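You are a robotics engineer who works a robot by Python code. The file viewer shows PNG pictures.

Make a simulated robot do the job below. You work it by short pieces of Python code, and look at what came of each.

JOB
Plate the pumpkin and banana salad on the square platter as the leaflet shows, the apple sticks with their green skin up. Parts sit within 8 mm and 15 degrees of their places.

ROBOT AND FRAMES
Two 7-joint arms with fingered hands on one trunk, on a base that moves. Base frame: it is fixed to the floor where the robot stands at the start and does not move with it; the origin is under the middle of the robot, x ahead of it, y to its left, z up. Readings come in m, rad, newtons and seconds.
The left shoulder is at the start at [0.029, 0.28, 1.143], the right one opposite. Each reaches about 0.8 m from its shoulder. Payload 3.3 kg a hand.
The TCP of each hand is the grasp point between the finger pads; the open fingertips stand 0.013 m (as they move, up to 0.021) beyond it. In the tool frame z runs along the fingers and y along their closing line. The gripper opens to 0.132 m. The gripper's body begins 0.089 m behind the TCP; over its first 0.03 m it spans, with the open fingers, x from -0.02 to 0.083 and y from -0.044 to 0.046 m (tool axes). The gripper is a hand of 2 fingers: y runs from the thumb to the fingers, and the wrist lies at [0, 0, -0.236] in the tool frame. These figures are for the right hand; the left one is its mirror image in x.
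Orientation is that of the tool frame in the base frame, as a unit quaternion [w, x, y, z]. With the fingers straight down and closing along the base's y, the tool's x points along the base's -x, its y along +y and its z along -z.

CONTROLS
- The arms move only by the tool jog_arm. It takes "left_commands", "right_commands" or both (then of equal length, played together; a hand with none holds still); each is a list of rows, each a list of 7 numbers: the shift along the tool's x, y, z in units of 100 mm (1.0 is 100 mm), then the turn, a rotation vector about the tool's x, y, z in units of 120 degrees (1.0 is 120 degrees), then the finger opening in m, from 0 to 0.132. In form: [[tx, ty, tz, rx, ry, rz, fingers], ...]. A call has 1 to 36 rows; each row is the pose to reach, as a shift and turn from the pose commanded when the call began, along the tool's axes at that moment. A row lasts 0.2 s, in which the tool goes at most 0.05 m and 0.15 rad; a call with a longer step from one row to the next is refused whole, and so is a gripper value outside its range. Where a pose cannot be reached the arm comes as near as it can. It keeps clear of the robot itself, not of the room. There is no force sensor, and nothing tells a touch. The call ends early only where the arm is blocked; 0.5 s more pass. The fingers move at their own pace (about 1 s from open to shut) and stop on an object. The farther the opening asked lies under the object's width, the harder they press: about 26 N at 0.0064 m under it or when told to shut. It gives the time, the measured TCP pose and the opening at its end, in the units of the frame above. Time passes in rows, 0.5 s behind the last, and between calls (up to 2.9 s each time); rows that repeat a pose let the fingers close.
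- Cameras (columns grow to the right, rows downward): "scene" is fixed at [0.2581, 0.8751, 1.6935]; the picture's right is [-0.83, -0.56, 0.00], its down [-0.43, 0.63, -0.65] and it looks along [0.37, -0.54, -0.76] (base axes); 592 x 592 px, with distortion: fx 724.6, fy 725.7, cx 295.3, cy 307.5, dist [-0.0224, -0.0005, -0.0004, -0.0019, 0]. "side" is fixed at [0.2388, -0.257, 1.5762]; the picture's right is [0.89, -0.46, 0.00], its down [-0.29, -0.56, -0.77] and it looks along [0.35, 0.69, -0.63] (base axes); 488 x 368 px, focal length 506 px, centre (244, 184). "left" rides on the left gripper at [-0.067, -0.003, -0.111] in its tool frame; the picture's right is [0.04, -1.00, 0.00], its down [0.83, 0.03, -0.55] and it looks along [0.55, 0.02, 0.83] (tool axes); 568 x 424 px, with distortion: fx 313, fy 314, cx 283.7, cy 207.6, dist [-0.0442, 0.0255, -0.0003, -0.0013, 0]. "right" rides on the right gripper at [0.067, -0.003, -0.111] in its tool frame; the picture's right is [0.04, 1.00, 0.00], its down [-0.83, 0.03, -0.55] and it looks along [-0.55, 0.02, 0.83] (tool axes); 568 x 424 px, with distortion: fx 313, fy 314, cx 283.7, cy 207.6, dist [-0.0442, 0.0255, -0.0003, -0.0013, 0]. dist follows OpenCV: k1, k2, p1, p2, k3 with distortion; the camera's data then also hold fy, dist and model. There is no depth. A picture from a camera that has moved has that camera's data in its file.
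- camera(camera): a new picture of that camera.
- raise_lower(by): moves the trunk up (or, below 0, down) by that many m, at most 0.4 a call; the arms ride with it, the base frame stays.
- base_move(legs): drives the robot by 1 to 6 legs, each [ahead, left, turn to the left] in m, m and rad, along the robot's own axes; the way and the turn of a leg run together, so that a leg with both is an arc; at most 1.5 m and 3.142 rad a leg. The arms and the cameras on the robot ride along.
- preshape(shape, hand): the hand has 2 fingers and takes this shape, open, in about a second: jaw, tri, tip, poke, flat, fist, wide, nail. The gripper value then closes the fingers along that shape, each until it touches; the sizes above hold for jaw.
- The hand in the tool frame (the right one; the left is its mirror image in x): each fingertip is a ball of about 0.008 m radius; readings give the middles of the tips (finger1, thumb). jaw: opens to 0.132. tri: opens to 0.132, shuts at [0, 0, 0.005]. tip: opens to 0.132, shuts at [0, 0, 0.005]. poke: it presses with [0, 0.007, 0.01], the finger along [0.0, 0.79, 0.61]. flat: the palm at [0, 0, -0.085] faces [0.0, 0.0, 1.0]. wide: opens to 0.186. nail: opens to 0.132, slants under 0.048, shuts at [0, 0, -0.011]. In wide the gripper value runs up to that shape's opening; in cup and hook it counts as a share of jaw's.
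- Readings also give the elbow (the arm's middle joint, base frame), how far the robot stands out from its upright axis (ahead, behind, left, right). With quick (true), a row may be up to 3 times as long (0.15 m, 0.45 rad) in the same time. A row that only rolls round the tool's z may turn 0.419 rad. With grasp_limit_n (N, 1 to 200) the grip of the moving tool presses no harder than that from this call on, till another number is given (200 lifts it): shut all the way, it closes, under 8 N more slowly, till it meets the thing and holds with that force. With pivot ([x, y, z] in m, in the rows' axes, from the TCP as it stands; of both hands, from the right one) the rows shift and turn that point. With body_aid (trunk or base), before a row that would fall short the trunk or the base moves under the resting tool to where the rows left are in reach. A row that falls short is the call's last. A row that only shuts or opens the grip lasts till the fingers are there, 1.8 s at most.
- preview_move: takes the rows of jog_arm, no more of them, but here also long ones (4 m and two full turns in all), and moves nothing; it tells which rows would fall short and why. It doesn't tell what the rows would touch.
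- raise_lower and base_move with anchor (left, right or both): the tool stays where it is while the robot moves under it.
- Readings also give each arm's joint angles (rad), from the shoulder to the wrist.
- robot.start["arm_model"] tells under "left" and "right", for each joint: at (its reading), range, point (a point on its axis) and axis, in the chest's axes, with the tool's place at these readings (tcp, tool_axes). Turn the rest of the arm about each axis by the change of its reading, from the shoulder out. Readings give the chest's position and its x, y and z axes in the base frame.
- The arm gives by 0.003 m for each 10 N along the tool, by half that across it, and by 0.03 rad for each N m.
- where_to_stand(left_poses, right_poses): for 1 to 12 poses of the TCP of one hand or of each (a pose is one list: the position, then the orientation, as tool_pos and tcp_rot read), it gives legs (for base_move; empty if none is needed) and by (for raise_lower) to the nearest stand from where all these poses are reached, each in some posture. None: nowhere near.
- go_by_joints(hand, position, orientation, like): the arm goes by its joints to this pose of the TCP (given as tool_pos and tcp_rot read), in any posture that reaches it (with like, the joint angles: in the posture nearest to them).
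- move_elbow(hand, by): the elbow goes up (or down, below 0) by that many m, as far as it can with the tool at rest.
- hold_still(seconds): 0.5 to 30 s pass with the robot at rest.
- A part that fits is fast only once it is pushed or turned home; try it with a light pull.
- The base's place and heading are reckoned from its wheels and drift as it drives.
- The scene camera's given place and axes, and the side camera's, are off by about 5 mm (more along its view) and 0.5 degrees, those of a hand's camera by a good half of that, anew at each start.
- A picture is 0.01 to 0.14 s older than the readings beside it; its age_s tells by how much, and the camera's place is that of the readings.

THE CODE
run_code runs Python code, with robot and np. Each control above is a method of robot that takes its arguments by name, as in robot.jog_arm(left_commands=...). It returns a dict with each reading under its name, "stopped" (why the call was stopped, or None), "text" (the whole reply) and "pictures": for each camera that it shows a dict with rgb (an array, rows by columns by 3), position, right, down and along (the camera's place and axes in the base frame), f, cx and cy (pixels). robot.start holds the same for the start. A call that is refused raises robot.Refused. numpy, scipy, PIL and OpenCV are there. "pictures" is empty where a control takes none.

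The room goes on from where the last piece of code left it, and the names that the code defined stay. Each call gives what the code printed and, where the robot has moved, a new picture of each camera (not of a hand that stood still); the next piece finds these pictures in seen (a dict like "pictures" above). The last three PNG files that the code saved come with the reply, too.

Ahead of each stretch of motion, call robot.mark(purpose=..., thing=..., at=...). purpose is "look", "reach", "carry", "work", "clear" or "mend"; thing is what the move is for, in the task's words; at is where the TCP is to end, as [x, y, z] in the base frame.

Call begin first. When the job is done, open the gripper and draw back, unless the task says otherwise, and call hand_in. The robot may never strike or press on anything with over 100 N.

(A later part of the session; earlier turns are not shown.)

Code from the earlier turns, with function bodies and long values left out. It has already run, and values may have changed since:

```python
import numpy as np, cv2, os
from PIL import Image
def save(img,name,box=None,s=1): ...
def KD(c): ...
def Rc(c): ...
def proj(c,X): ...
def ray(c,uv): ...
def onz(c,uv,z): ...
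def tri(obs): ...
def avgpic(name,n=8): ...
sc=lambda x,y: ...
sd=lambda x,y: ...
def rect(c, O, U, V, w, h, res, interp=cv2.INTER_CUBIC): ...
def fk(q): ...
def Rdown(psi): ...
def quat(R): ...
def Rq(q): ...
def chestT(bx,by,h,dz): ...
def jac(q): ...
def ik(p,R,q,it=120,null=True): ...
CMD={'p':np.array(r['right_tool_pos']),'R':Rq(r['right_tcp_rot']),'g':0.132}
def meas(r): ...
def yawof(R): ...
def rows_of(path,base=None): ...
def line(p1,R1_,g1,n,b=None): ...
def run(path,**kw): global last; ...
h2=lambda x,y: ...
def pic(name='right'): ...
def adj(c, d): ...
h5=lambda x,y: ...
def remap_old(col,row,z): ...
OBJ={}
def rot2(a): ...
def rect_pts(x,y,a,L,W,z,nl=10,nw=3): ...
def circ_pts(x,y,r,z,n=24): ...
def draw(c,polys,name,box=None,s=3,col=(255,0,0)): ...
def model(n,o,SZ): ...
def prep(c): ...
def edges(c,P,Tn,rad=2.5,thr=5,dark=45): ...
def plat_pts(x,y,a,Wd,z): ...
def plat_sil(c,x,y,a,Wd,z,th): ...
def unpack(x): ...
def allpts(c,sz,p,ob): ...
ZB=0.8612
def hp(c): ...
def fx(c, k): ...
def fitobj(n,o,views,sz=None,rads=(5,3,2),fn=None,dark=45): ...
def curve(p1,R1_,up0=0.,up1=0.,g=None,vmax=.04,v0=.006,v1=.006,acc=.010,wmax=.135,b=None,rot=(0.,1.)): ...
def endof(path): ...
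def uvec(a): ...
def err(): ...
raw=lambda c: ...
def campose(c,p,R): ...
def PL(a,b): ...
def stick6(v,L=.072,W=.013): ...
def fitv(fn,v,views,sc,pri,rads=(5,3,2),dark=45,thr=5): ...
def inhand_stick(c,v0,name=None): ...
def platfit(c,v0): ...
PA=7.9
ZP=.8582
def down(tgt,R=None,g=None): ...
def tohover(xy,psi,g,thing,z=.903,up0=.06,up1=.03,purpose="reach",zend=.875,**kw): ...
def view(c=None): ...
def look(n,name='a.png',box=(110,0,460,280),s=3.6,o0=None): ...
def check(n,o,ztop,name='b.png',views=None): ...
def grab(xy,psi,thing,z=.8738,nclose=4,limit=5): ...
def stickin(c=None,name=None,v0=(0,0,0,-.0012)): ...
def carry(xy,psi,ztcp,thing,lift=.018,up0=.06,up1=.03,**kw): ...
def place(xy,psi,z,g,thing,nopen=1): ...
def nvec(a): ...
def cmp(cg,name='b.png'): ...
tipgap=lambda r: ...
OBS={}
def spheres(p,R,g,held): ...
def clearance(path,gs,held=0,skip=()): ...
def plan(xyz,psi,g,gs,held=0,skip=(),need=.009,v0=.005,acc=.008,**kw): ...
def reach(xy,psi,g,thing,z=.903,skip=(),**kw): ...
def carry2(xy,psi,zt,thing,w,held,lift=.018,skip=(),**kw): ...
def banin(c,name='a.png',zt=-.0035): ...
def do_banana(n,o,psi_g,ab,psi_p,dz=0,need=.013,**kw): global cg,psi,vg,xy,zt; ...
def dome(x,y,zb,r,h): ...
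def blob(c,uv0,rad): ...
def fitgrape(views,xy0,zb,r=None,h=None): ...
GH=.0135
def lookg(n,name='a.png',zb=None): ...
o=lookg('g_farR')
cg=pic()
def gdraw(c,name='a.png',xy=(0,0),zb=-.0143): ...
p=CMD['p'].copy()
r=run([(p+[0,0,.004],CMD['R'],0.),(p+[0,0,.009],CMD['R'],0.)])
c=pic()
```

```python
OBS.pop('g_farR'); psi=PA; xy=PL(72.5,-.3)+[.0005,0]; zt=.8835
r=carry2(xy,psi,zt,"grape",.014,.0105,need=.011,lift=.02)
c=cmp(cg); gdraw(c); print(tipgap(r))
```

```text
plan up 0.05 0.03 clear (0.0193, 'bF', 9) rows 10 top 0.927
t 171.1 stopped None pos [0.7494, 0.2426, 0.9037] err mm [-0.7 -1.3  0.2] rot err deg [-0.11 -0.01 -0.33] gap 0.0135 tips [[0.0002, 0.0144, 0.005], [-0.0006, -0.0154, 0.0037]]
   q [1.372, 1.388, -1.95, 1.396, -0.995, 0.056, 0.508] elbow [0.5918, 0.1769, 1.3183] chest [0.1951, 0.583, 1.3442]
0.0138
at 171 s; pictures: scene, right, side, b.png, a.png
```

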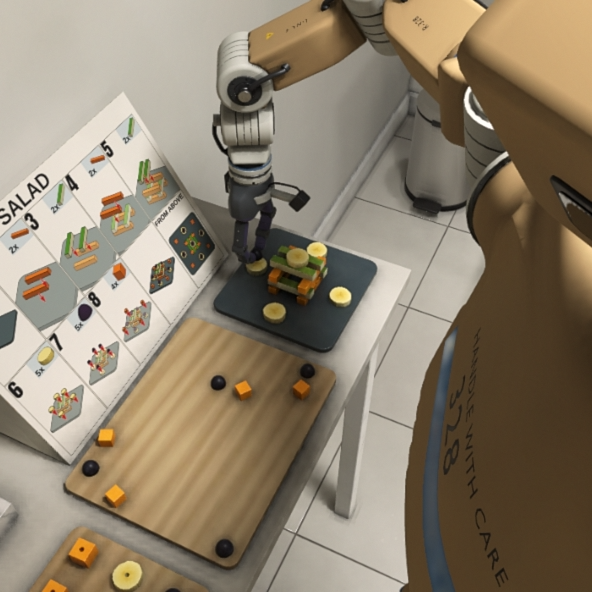

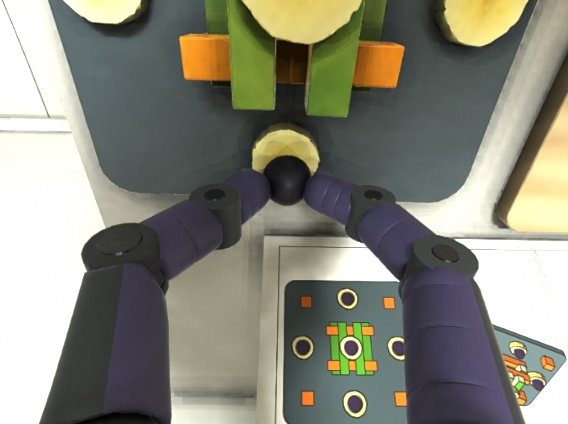

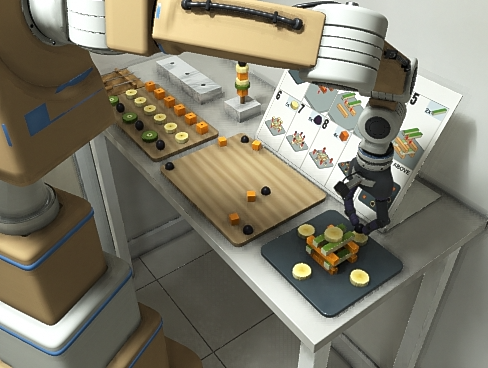

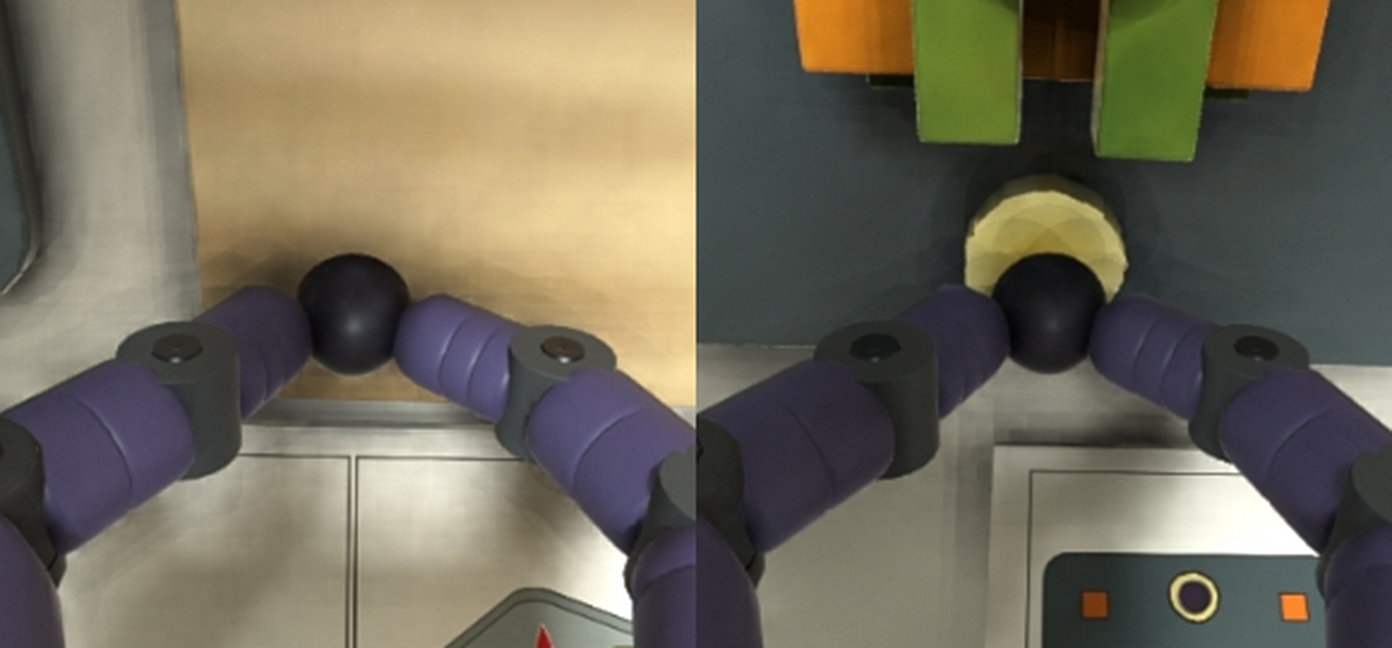

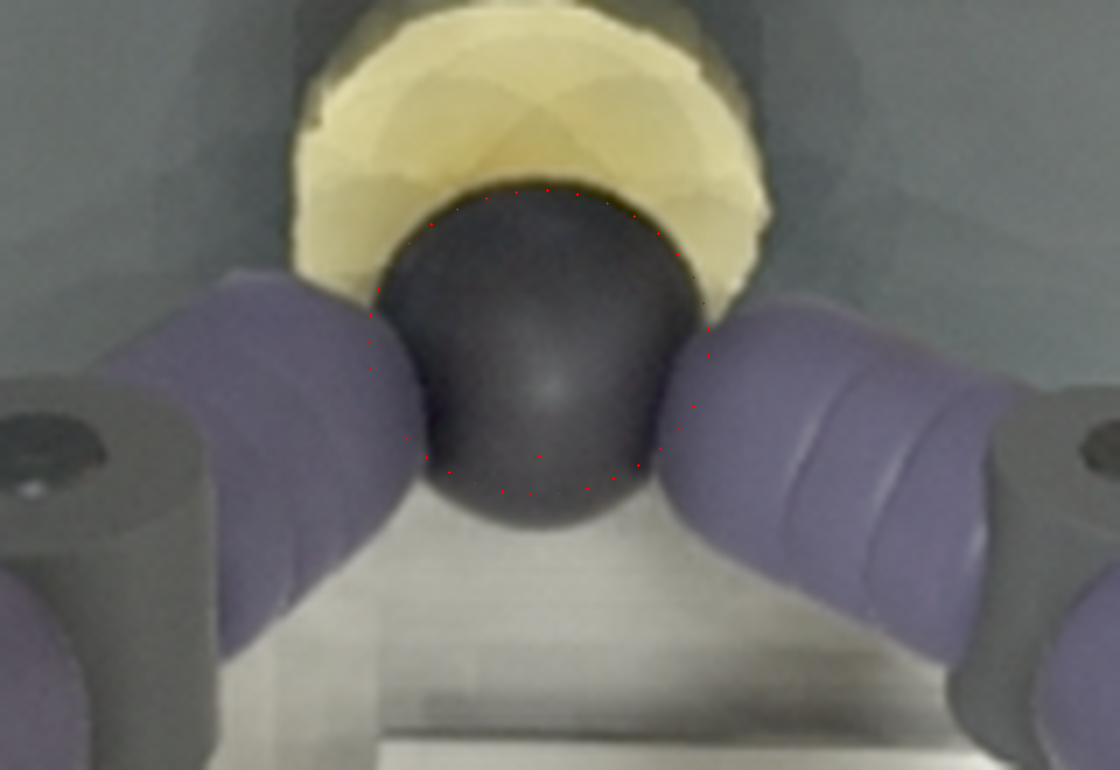

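```python
c1,c2=place(xy,psi,zt,0.032,"grape")
OBS['gF']=(*PL(72.3,0),.0107,ZP+.011+GH)
r=reach(OBJ['g_mid'][:2],PA,0.032,"grape",need=.012,z=.904,skip=('gF',))
o=lookg('g_mid')
def show(name='b.png'):
    S=fx(pic('scene'),'S'); D=fx(pic('side'),'D')
    save(S['rgb'],'t1.png',(210,200,385,355),4.5); save(D['rgb'],'t2.png',(255,185,410,325),5)
    a,b=Image.open('t1.png'),Image.open('t2.png'); im=Image.new('RGB',(a.width+b.width,max(a.height,b.height))); im.paste(a,(0,0)); im.paste(b,(a.width,0)); im.save(name); os.remove('t1.png'); os.remove('t2.png')
show()
```

```text
t 171.9 stopped None pos [0.749, 0.2432, 0.8841] err mm [-1.1 -0.7  0.6] rot err deg [-0.11 -0.01 -0.45] gap 0.0136 tips [[0.0002, 0.0144, 0.005], [-0.0006, -0.0154, 0.0037]]
   q [1.311, 1.351, -1.963, 1.351, -0.923, 0.075, 0.515] elbow [0.596, 0.1832, 1.3103] chest [0.1947, 0.5831, 1.3443]
t 173.2 stopped None pos [0.749, 0.2433, 0.883] err mm [-1.1 -0.6 -0.5] rot err deg [-0.11 -0.12 -0.33] gap 0.0329 tips [[0.0001, 0.0245, 0.0046], [0.0, -0.0248, 0.0054]]
   q [1.309, 1.349, -1.963, 1.351, -0.92, 0.073, 0.515] elbow [0.596, 0.1832, 1.3103] chest [0.1949, 0.583, 1.3442]
plan up 0.05 0.03 clear (0.012, 'stack', 4) rows 11 top 0.928
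t 175.8 stopped None pos [0.6604, 0.4529, 0.9048] err mm [-1.3  0.8  0.8] rot err deg [0.11 0.01 0.01] gap 0.0329 tips [[-0.0007, 0.0238, 0.0045], [0.0, -0.0248, 0.0054]]
   q [1.356, 1.012, -1.861, 1.866, -1.14, -0.244, 1.286] elbow [0.6415, 0.2711, 1.2986] chest [0.1952, 0.5851, 1.3441]
g_mid seen [662.3 451.3] map [661.7 452.1] 0.8362137195732089 rel (fwd,left) [ 1.1 -1.3]
at 176 s; pictures: scene, right, side, c.png, a.png, b.png
```

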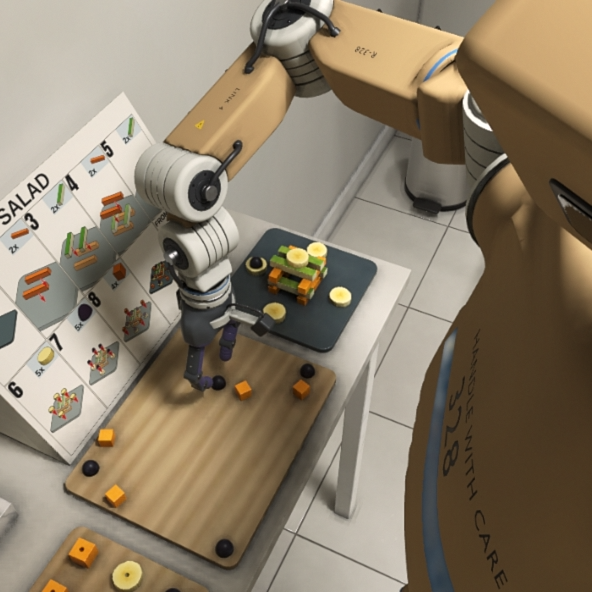

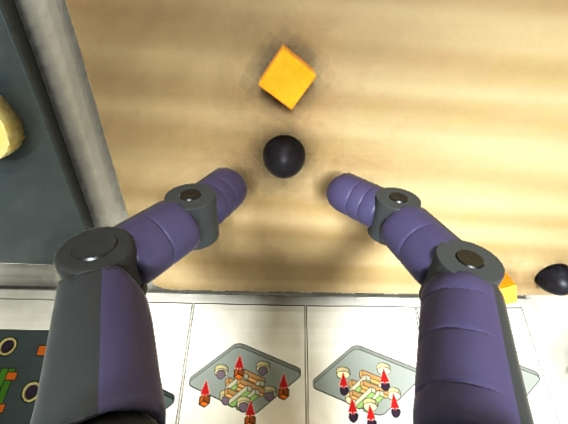

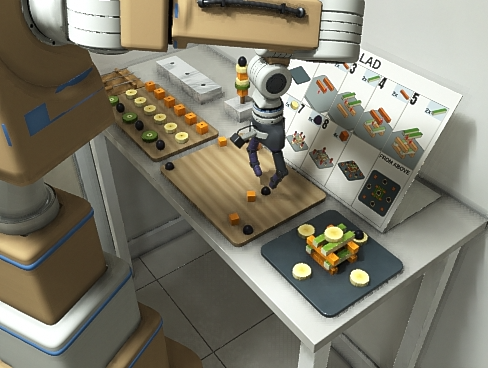

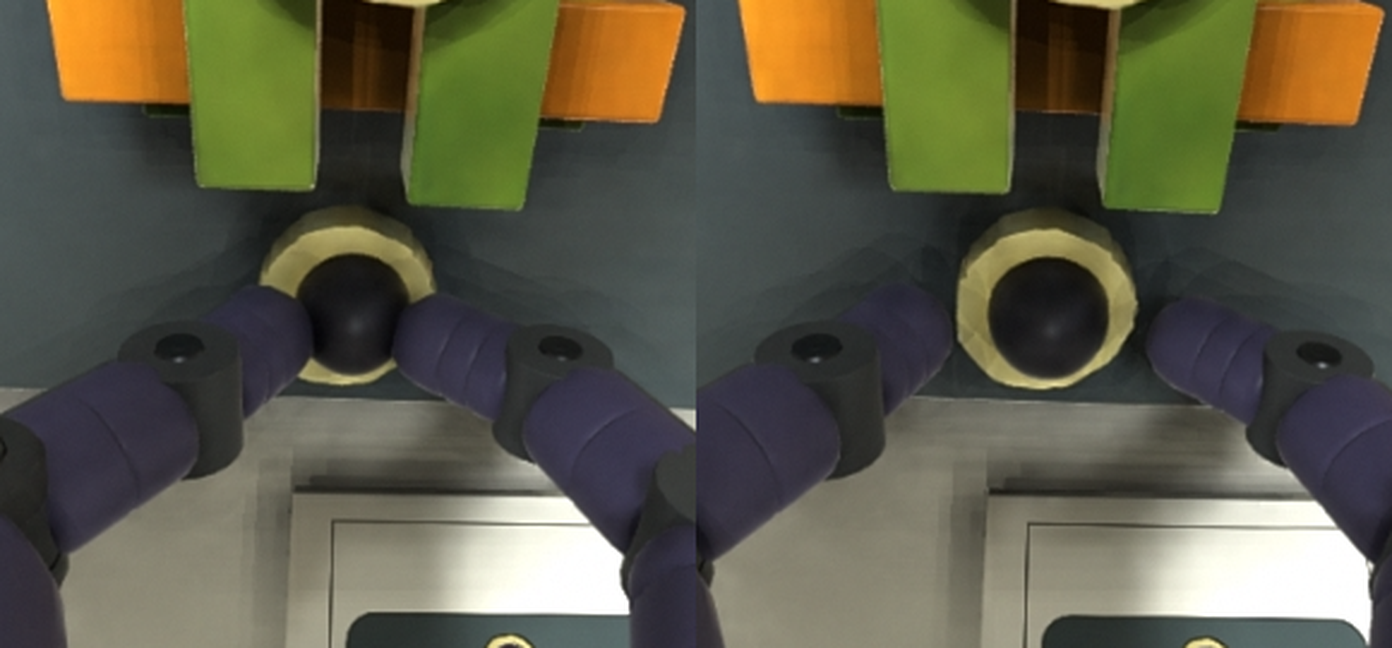

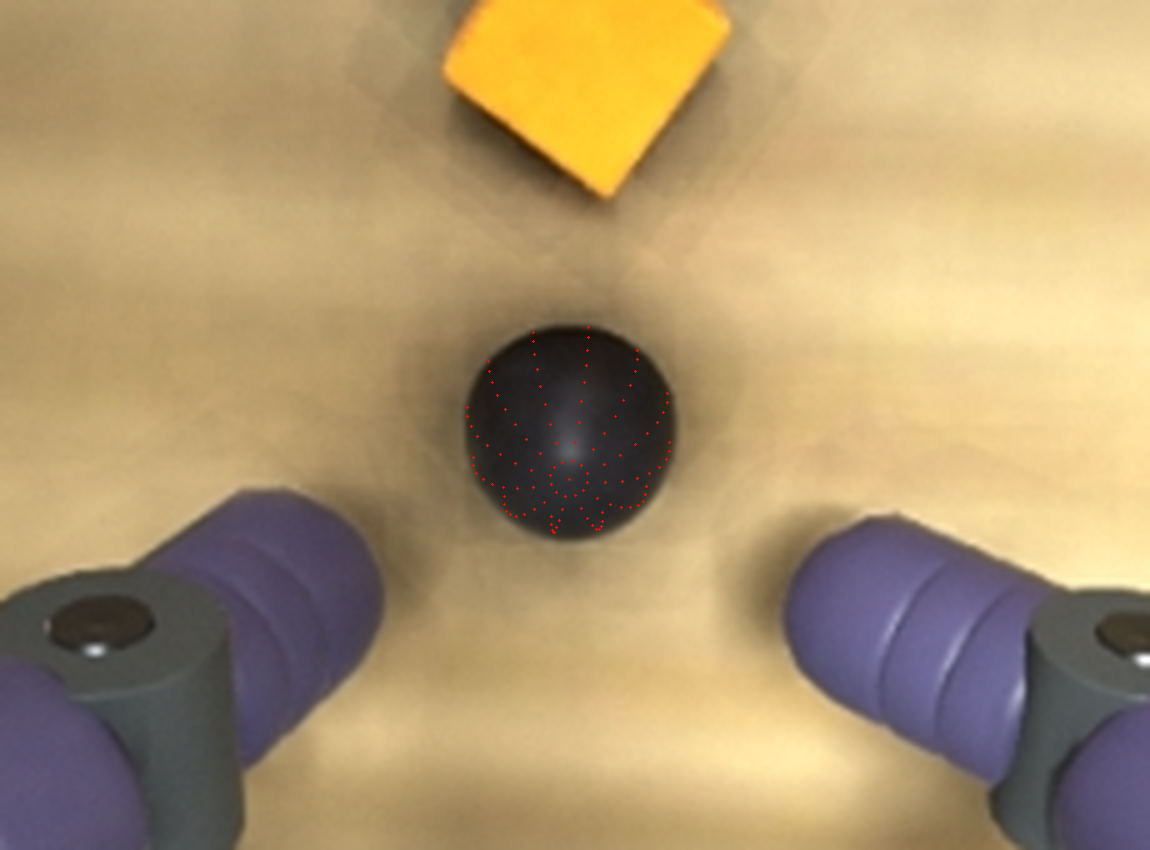

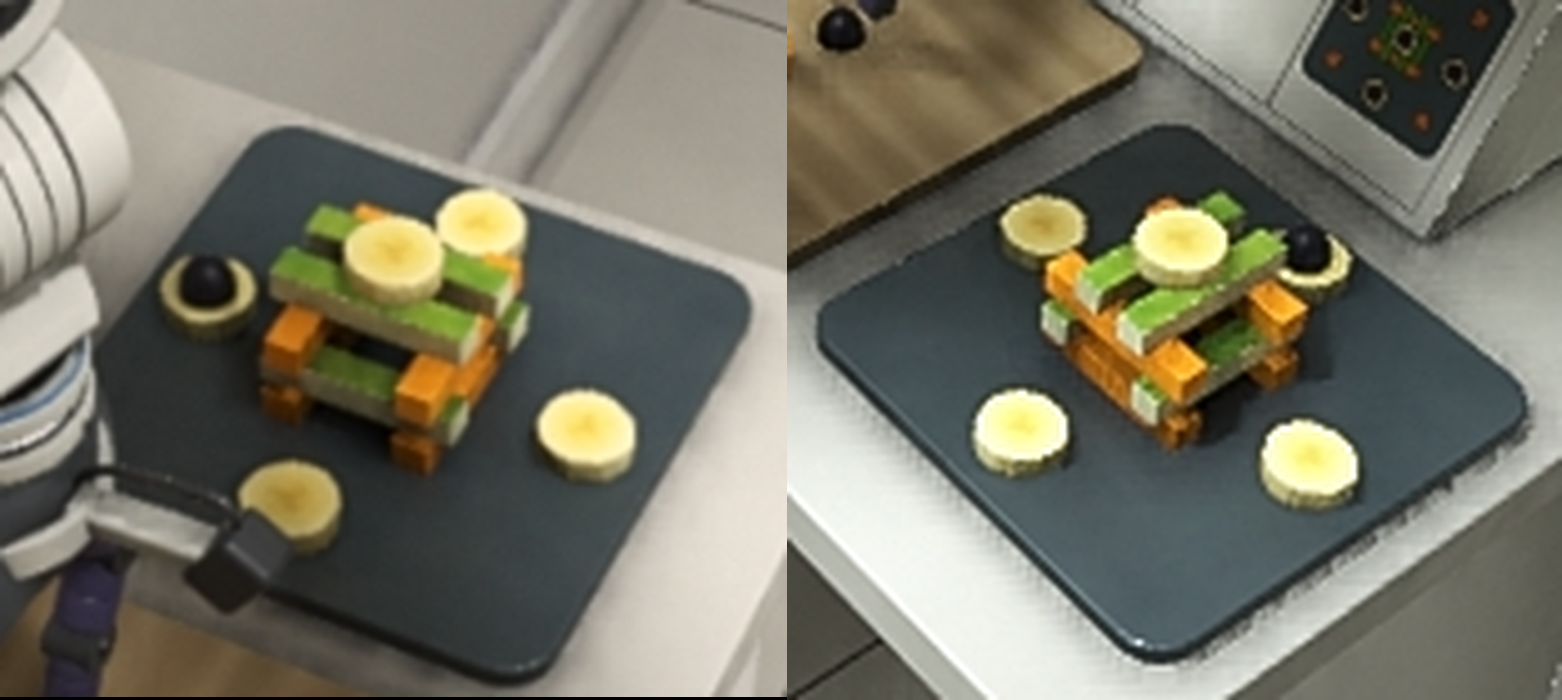

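```python
def gtop(c):
    col=c['rgb'][135:200,282:294].astype(float).mean((1,2)); th=(col[:8].mean()+col[35:45].mean())/2
    return 135+int(np.argmax(col<th))
print('ref',gtop(cg))
def do_grape(n,o,psi_g,ab,psi_p,dz=0,need=.012,**kw):
    global cg,xy,zt,psi
    r=grab(o+[0,-.0005],psi_g,"grape",z=.8732,nclose=5,limit=4)
    cg=pic(); gdraw(cg); print('tipgap',tipgap(r),'top row',gtop(cg))
    assert .0115<tipgap(r)<.018 and abs(gtop(cg)-156)<=4
    OBS.pop(n,None); psi=psi_p; xy=PL(*ab)+[.0005,0]; zt=.8835+dz
    r=carry2(xy,psi,zt,"grape",.014,.0105,need=need,lift=.02,**kw)
    c=cmp(cg); print('tipgap',tipgap(r))
do_grape('g_mid',o,PA,(-72.4,0),PA)
```

```text
ref 155
t 178.5 stopped None pos [0.6609, 0.451, 0.8759] err mm [-1.4  0.2  2.7] rot err deg [-0.34 -0.02  0.01] gap 0.0142 tips [[0.0, 0.0121, 0.0047], [0.0003, -0.0185, 0.0048]]
   q [1.283, 0.976, -1.874, 1.778, -1.068, -0.271, 1.23] elbow [0.6394, 0.2782, 1.2828] chest [0.1932, 0.5841, 1.3432]
tipgap 0.014599999999999998 top row 158
plan up 0.05 0.06 clear (0.0161, 'c1', 1) rows 12 top 0.94
t 181.3 stopped None pos [0.6041, 0.2239, 0.9035] err mm [-2.4 -0.3  0. ] rot err deg [0.22 0.13 0.01] gap 0.0138 tips [[0.0003, 0.0133, 0.0054], [0.0007, -0.0163, 0.0046]]
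   q [1.314, 1.775, -2.026, 2.019, -0.89, -0.236, 0.614] elbow [0.5047, 0.1045, 1.3433] chest [0.1939, 0.5821, 1.3416]
tipgap 0.013599999999999998
at 181 s; pictures: scene, right, side, a.png, b.png
```

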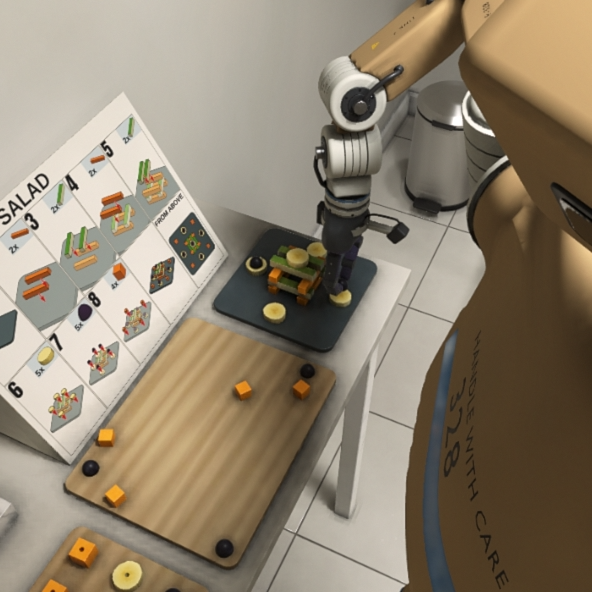

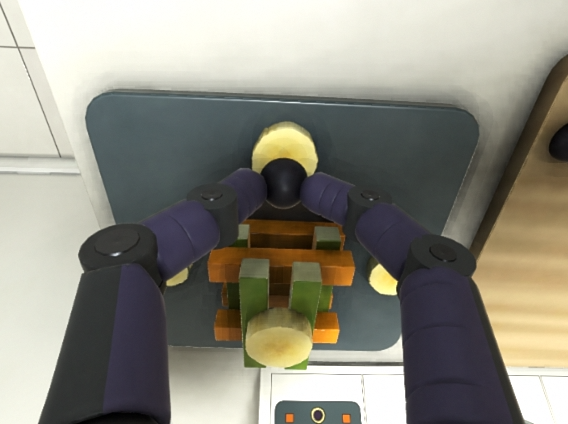

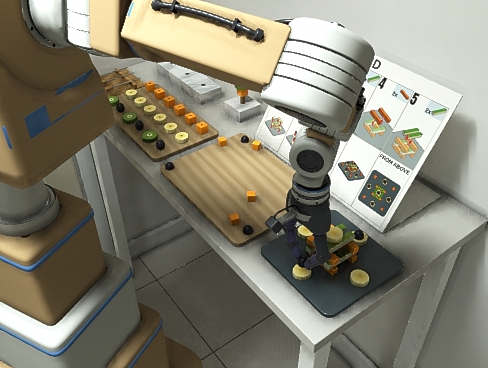

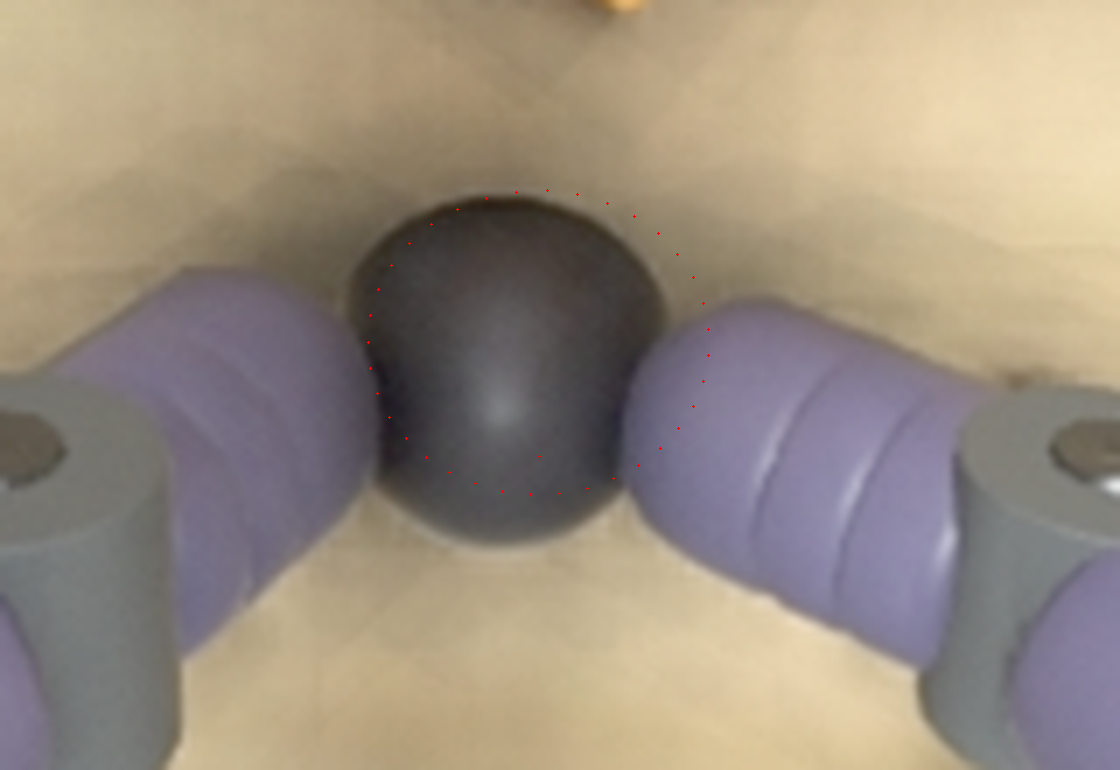

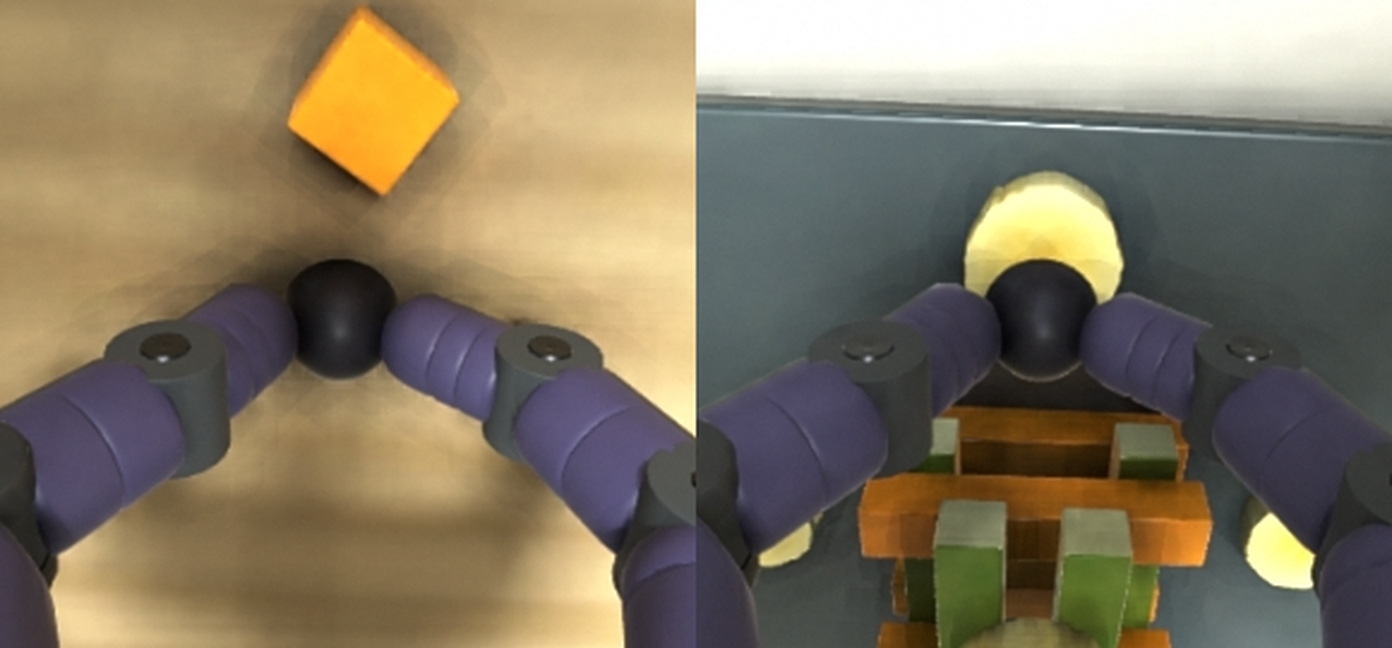

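```python
c1,c2=place(xy+[-.0003,.0005],psi,zt,0.032,"grape")
OBS['gN']=(*PL(-72.3,0),.0107,ZP+.011+GH)
r=reach(OBJ['g_nearR'][:2],PA+85,0.032,"grape",need=.012,z=.904,skip=('gN',))
o=lookg('g_nearR'); show()
```

```text
t 182.3 stopped None pos [0.6051, 0.2245, 0.8835] err mm [-1.1 -0.2  0. ] rot err deg [0.22 0.13 0.01] gap 0.014 tips [[0.0003, 0.0133, 0.0054], [0.0007, -0.0163, 0.0046]]
   q [1.279, 1.719, -2.091, 1.97, -0.785, -0.243, 0.606] elbow [0.5125, 0.1136, 1.3341] chest [0.1948, 0.5831, 1.3412]
t 183.6 stopped None pos [0.6047, 0.2252, 0.884] err mm [-1.5  0.5  0.5] rot err deg [0.22 0.13 0.01] gap 0.0322 tips [[0.0004, 0.025, 0.0052], [0.0009, -0.0247, 0.0047]]
   q [1.279, 1.719, -2.093, 1.97, -0.782, -0.243, 0.606] elbow [0.5144, 0.1093, 1.335] chest [0.1952, 0.5827, 1.3412]
plan up 0.05 0.03 clear (0.0192, 'g_nearR', 13) rows 14 top 0.928
t 186.8 stopped None pos [0.5707, 0.367, 0.9045] err mm [-1.   0.8  0.5] rot err deg [ 0.25 -0.07 -0.22] gap 0.0318 tips [[0.0, 0.024, 0.005], [0.0002, -0.0245, 0.0052]]
   q [1.258, 1.326, -1.953, 2.265, -1.049, -0.483, -0.19] elbow [0.5972, 0.1884, 1.3032] chest [0.1933, 0.5844, 1.3455]
g_nearR seen [570.9 365.8] map [571.7 366.2] 0.5639217097273139 rel (fwd,left) [-0.8  0.4]
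at 187 s; pictures: scene, right, side, c.png, a.png, b.png
```

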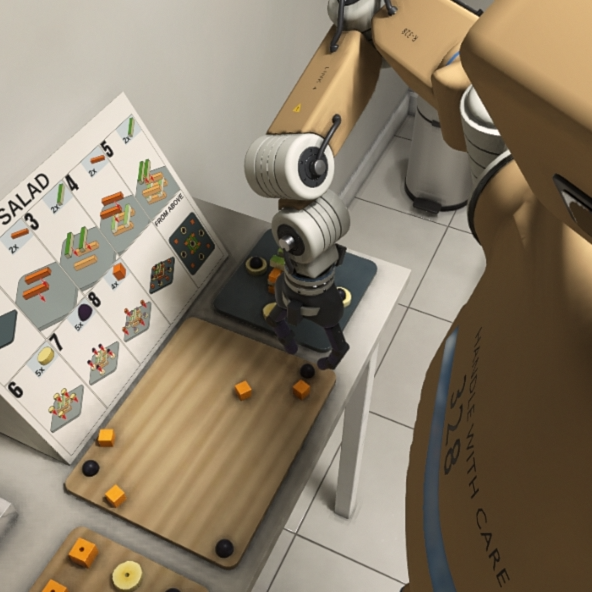

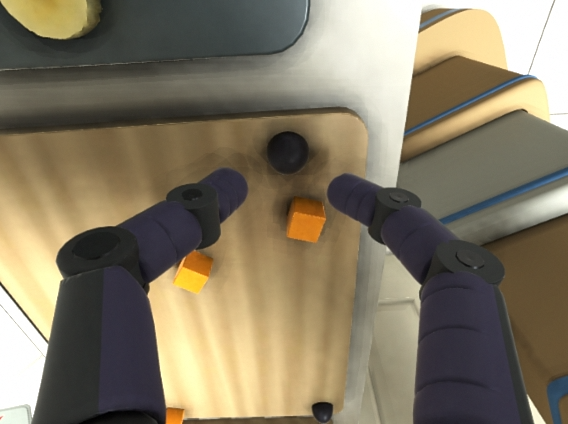

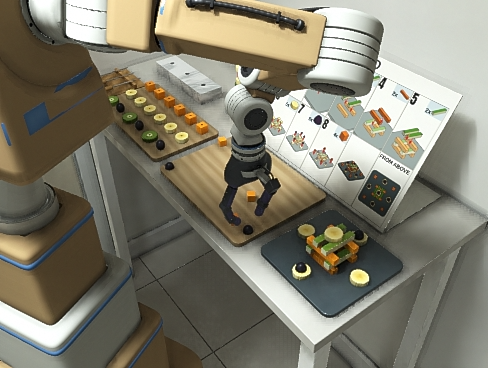

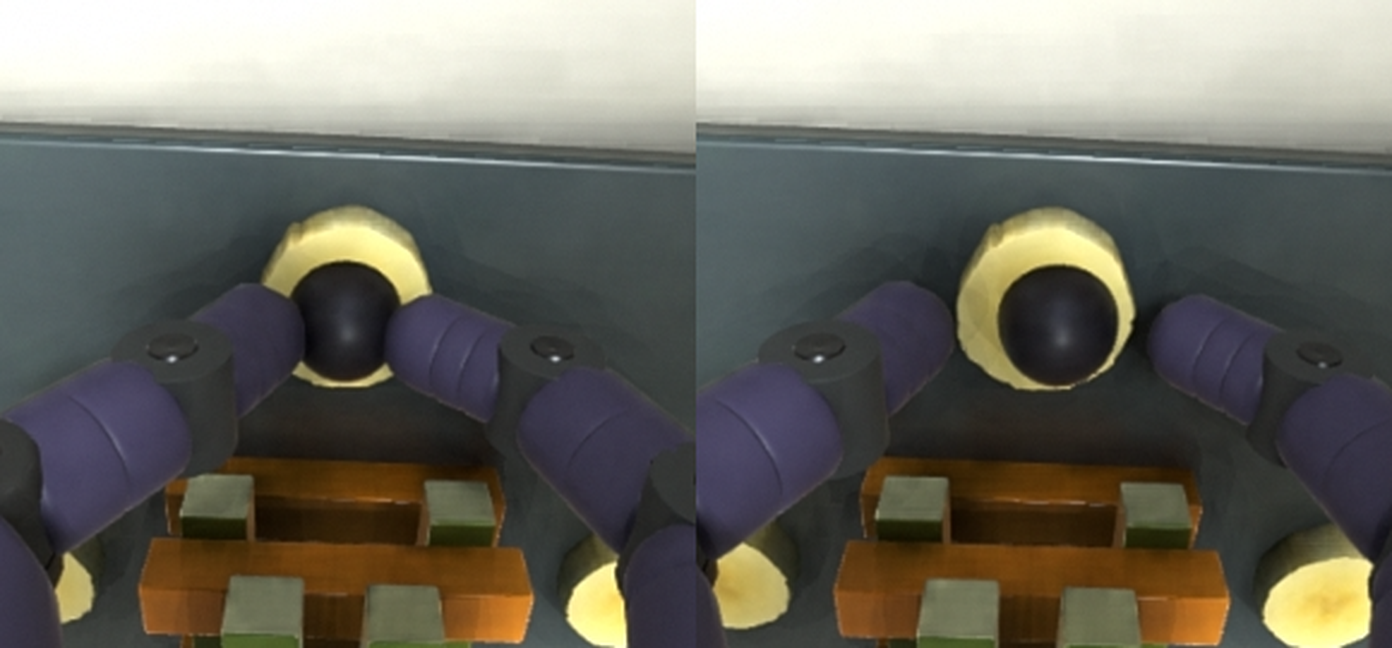

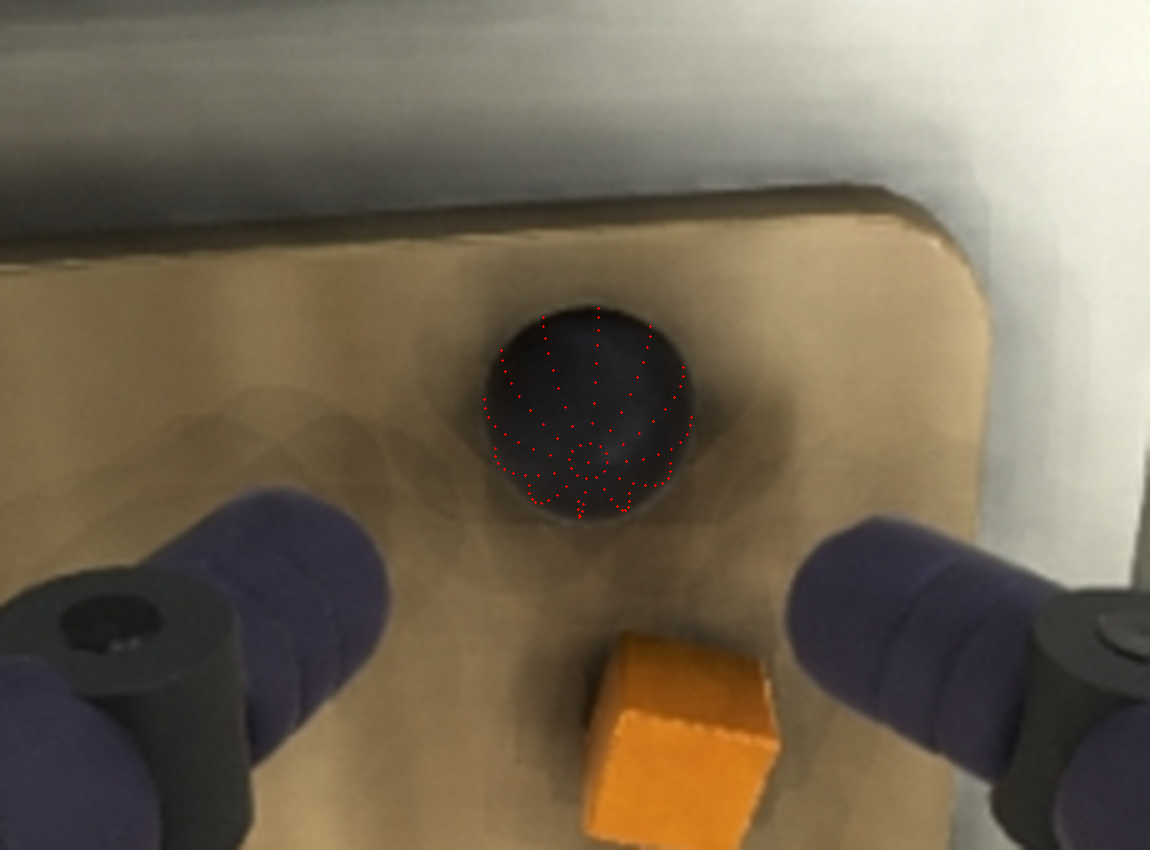

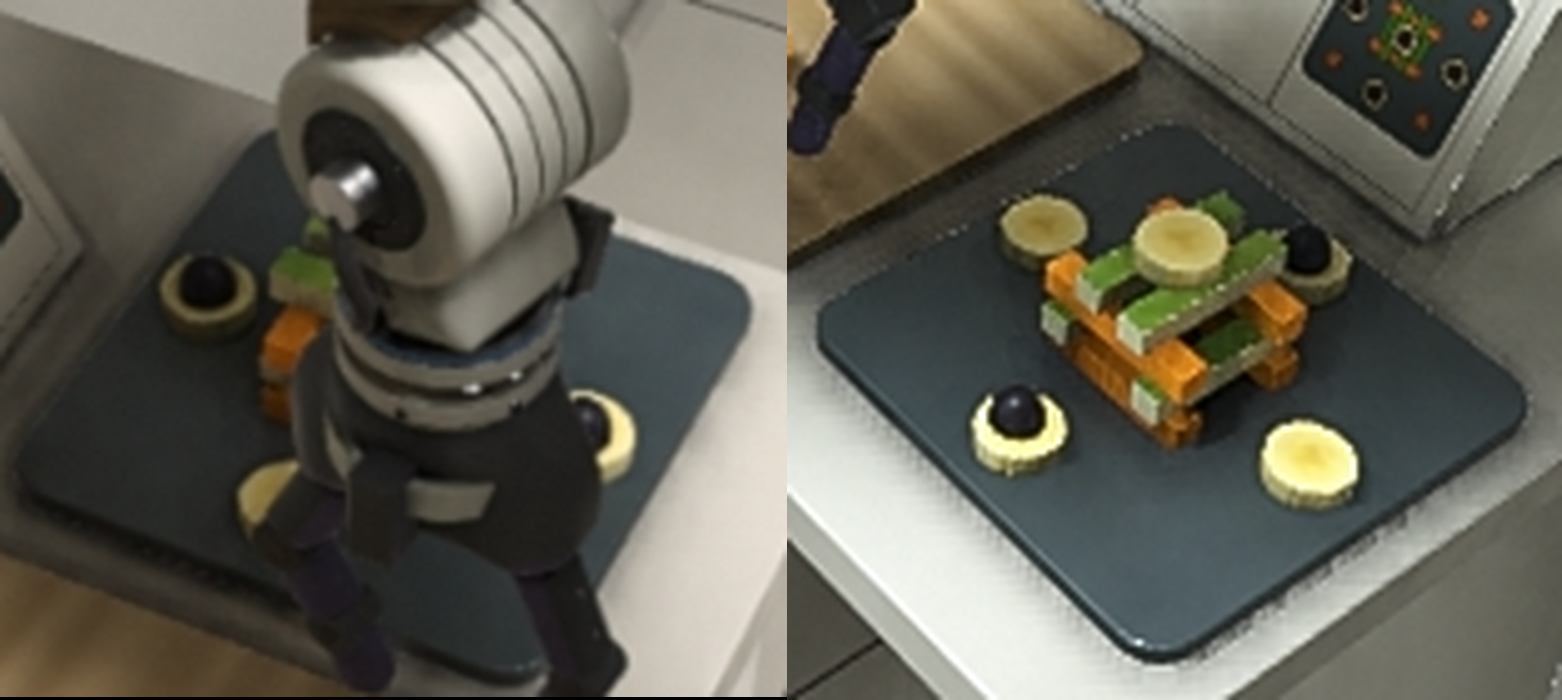

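```python
do_grape('g_nearR',o+[.0005,0],PA+85,(0,-72.3),PA+90,need=.014)
```

```text
t 189.3 stopped None pos [0.572, 0.3675, 0.8753] err mm [0.6 2.2 2.1] rot err deg [ 0.25 -0.24 -0.31] gap 0.0157 tips [[0.001, 0.0142, 0.0048], [0.0002, -0.0149, 0.0037]]
   q [1.166, 1.283, -1.974, 2.171, -0.918, -0.522, -0.276] elbow [0.6015, 0.1937, 1.2944] chest [0.1933, 0.5848, 1.3455]
tipgap 0.0131 top row 154
plan up 0.065 0.08 clear (0.0185, 'bT', 7) rows 12 top 0.954
t 192.2 stopped None pos [0.6859, 0.1633, 0.9015] err mm [-2.2  0.7 -2. ] rot err deg [-0.02  0.32 -0.44] gap 0.0122 tips [[0.0, 0.0136, 0.0042], [-0.0003, -0.0153, 0.0051]]
   q [1.29, 1.67, -1.946, 1.546, -0.916, 0.044, -1.21] elbow [0.5288, 0.1201, 1.3315] chest [0.1949, 0.5832, 1.3402]
tipgap 0.012899999999999998
at 192 s; pictures: scene, right, side, a.png, b.png
```

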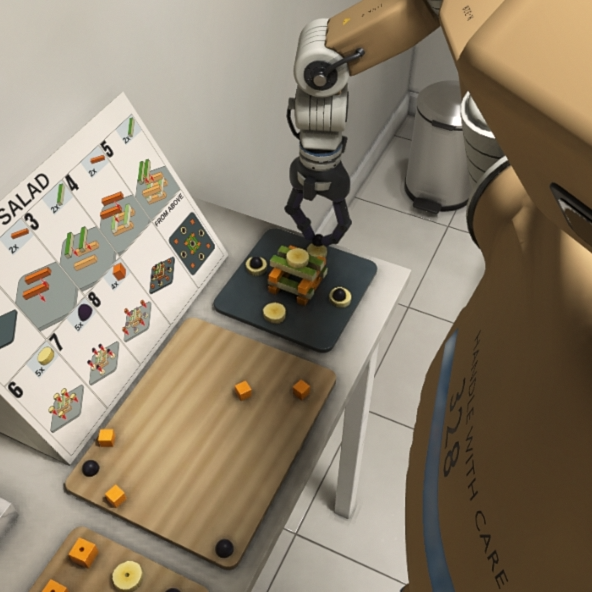

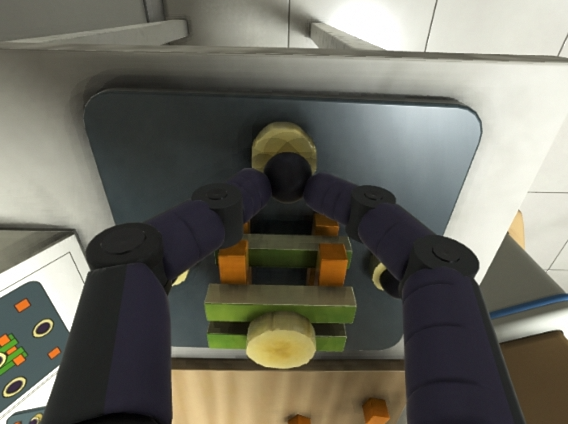

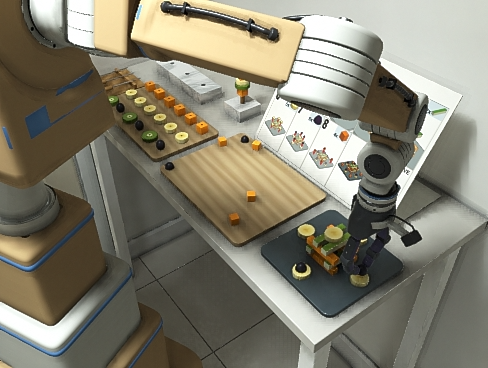

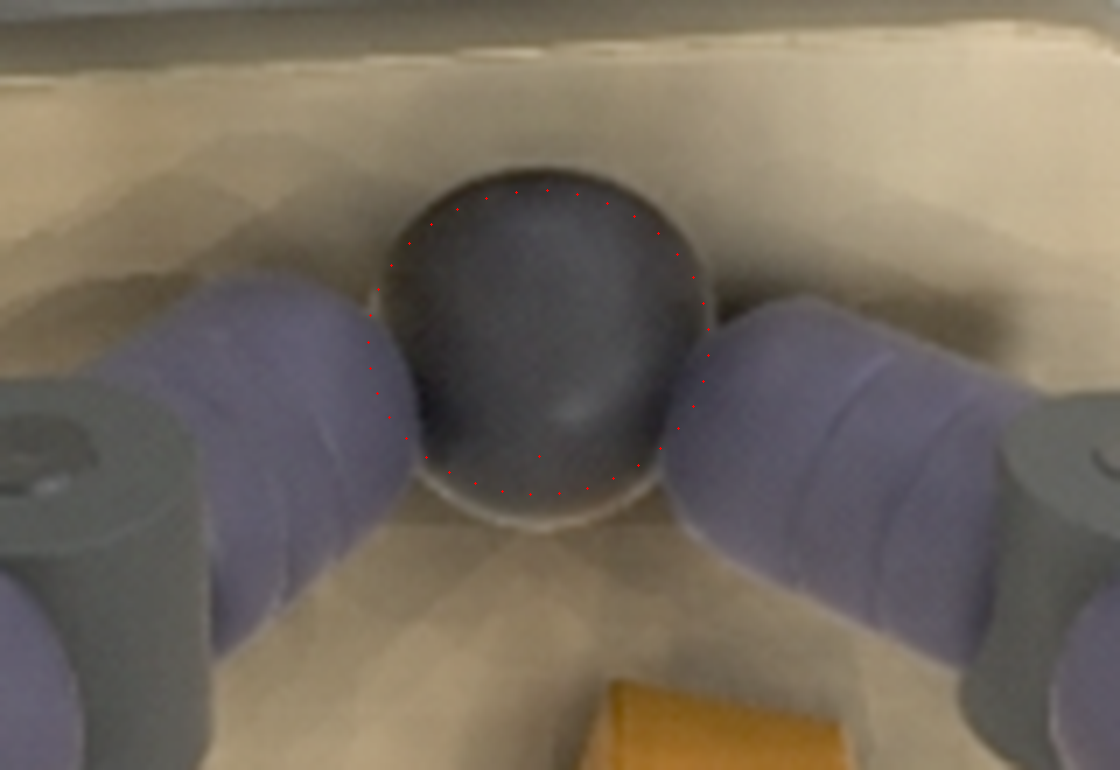

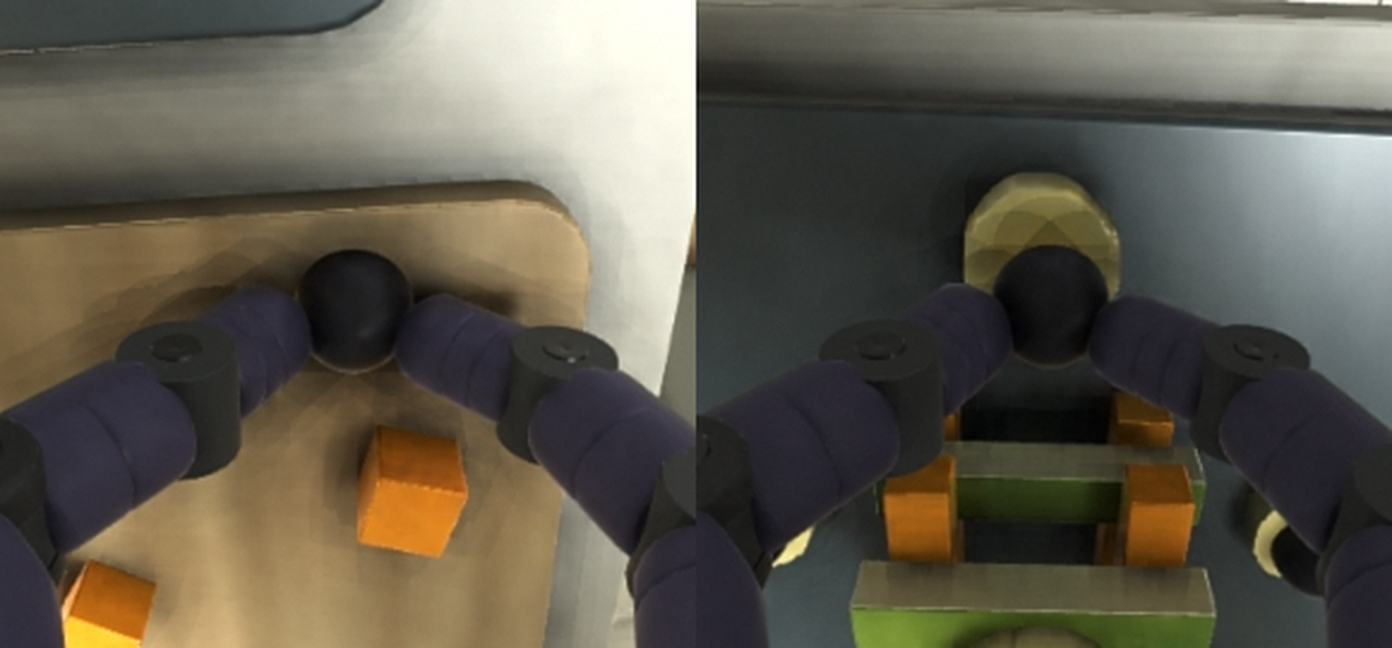

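```python
c1,c2=place(xy+[.0008,.0003],psi,zt-.0002,0.032,"grape")
OBS['gR']=(*PL(0,-72.3),.0107,ZP+.011+GH)
r=reach(OBJ['g_nearL'][:2],PA+80,0.032,"grape",need=.014,z=.904,skip=('gR',))
o=lookg('g_nearL'); show()
```

```text
t 193.0 stopped None pos [0.689, 0.164, 0.885] err mm [0.1 1.1 1.7] rot err deg [-0.1   0.24 -0.52] gap 0.0132 tips [[-0.0005, 0.0151, 0.004], [0.0003, -0.0142, 0.0052]]
   q [1.246, 1.621, -1.993, 1.504, -0.822, 0.061, -1.19] elbow [0.5389, 0.1286, 1.328] chest [0.1941, 0.5847, 1.3403]
t 194.3 stopped None pos [0.6864, 0.1647, 0.8825] err mm [-2.5  1.8 -0.8] rot err deg [-0.02  0.32 -0.44] gap 0.0339 tips [[-0.0001, 0.0255, 0.0056], [-0.0003, -0.0245, 0.0047]]
   q [1.243, 1.618, -1.998, 1.503, -0.817, 0.061, -1.189] elbow [0.5385, 0.1301, 1.3257] chest [0.1951, 0.5827, 1.3402]
plan up 0.12 0.03 clear (0.0178, 'stack', 3) rows 18 top 0.962
t 199.0 stopped None pos [0.5103, 0.6333, 0.9042] err mm [-0.5  0.8  0.2] rot err deg [-0.   -0.16 -0.17] gap 0.0328 tips [[-0.0004, 0.0241, 0.0044], [-0.0003, -0.0245, 0.0047]]
   q [1.386, 0.253, -1.929, 1.859, -1.232, -0.293, 0.663] elbow [0.6254, 0.4872, 1.2833] chest [0.1946, 0.5853, 1.345]
g_nearL seen [510.7 633. ] map [510.8 632.5] 0.3129769650090566 rel (fwd,left) [ 0.1 -0.2]
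at 199 s; pictures: scene, right, side, c.png, a.png, b.png
```

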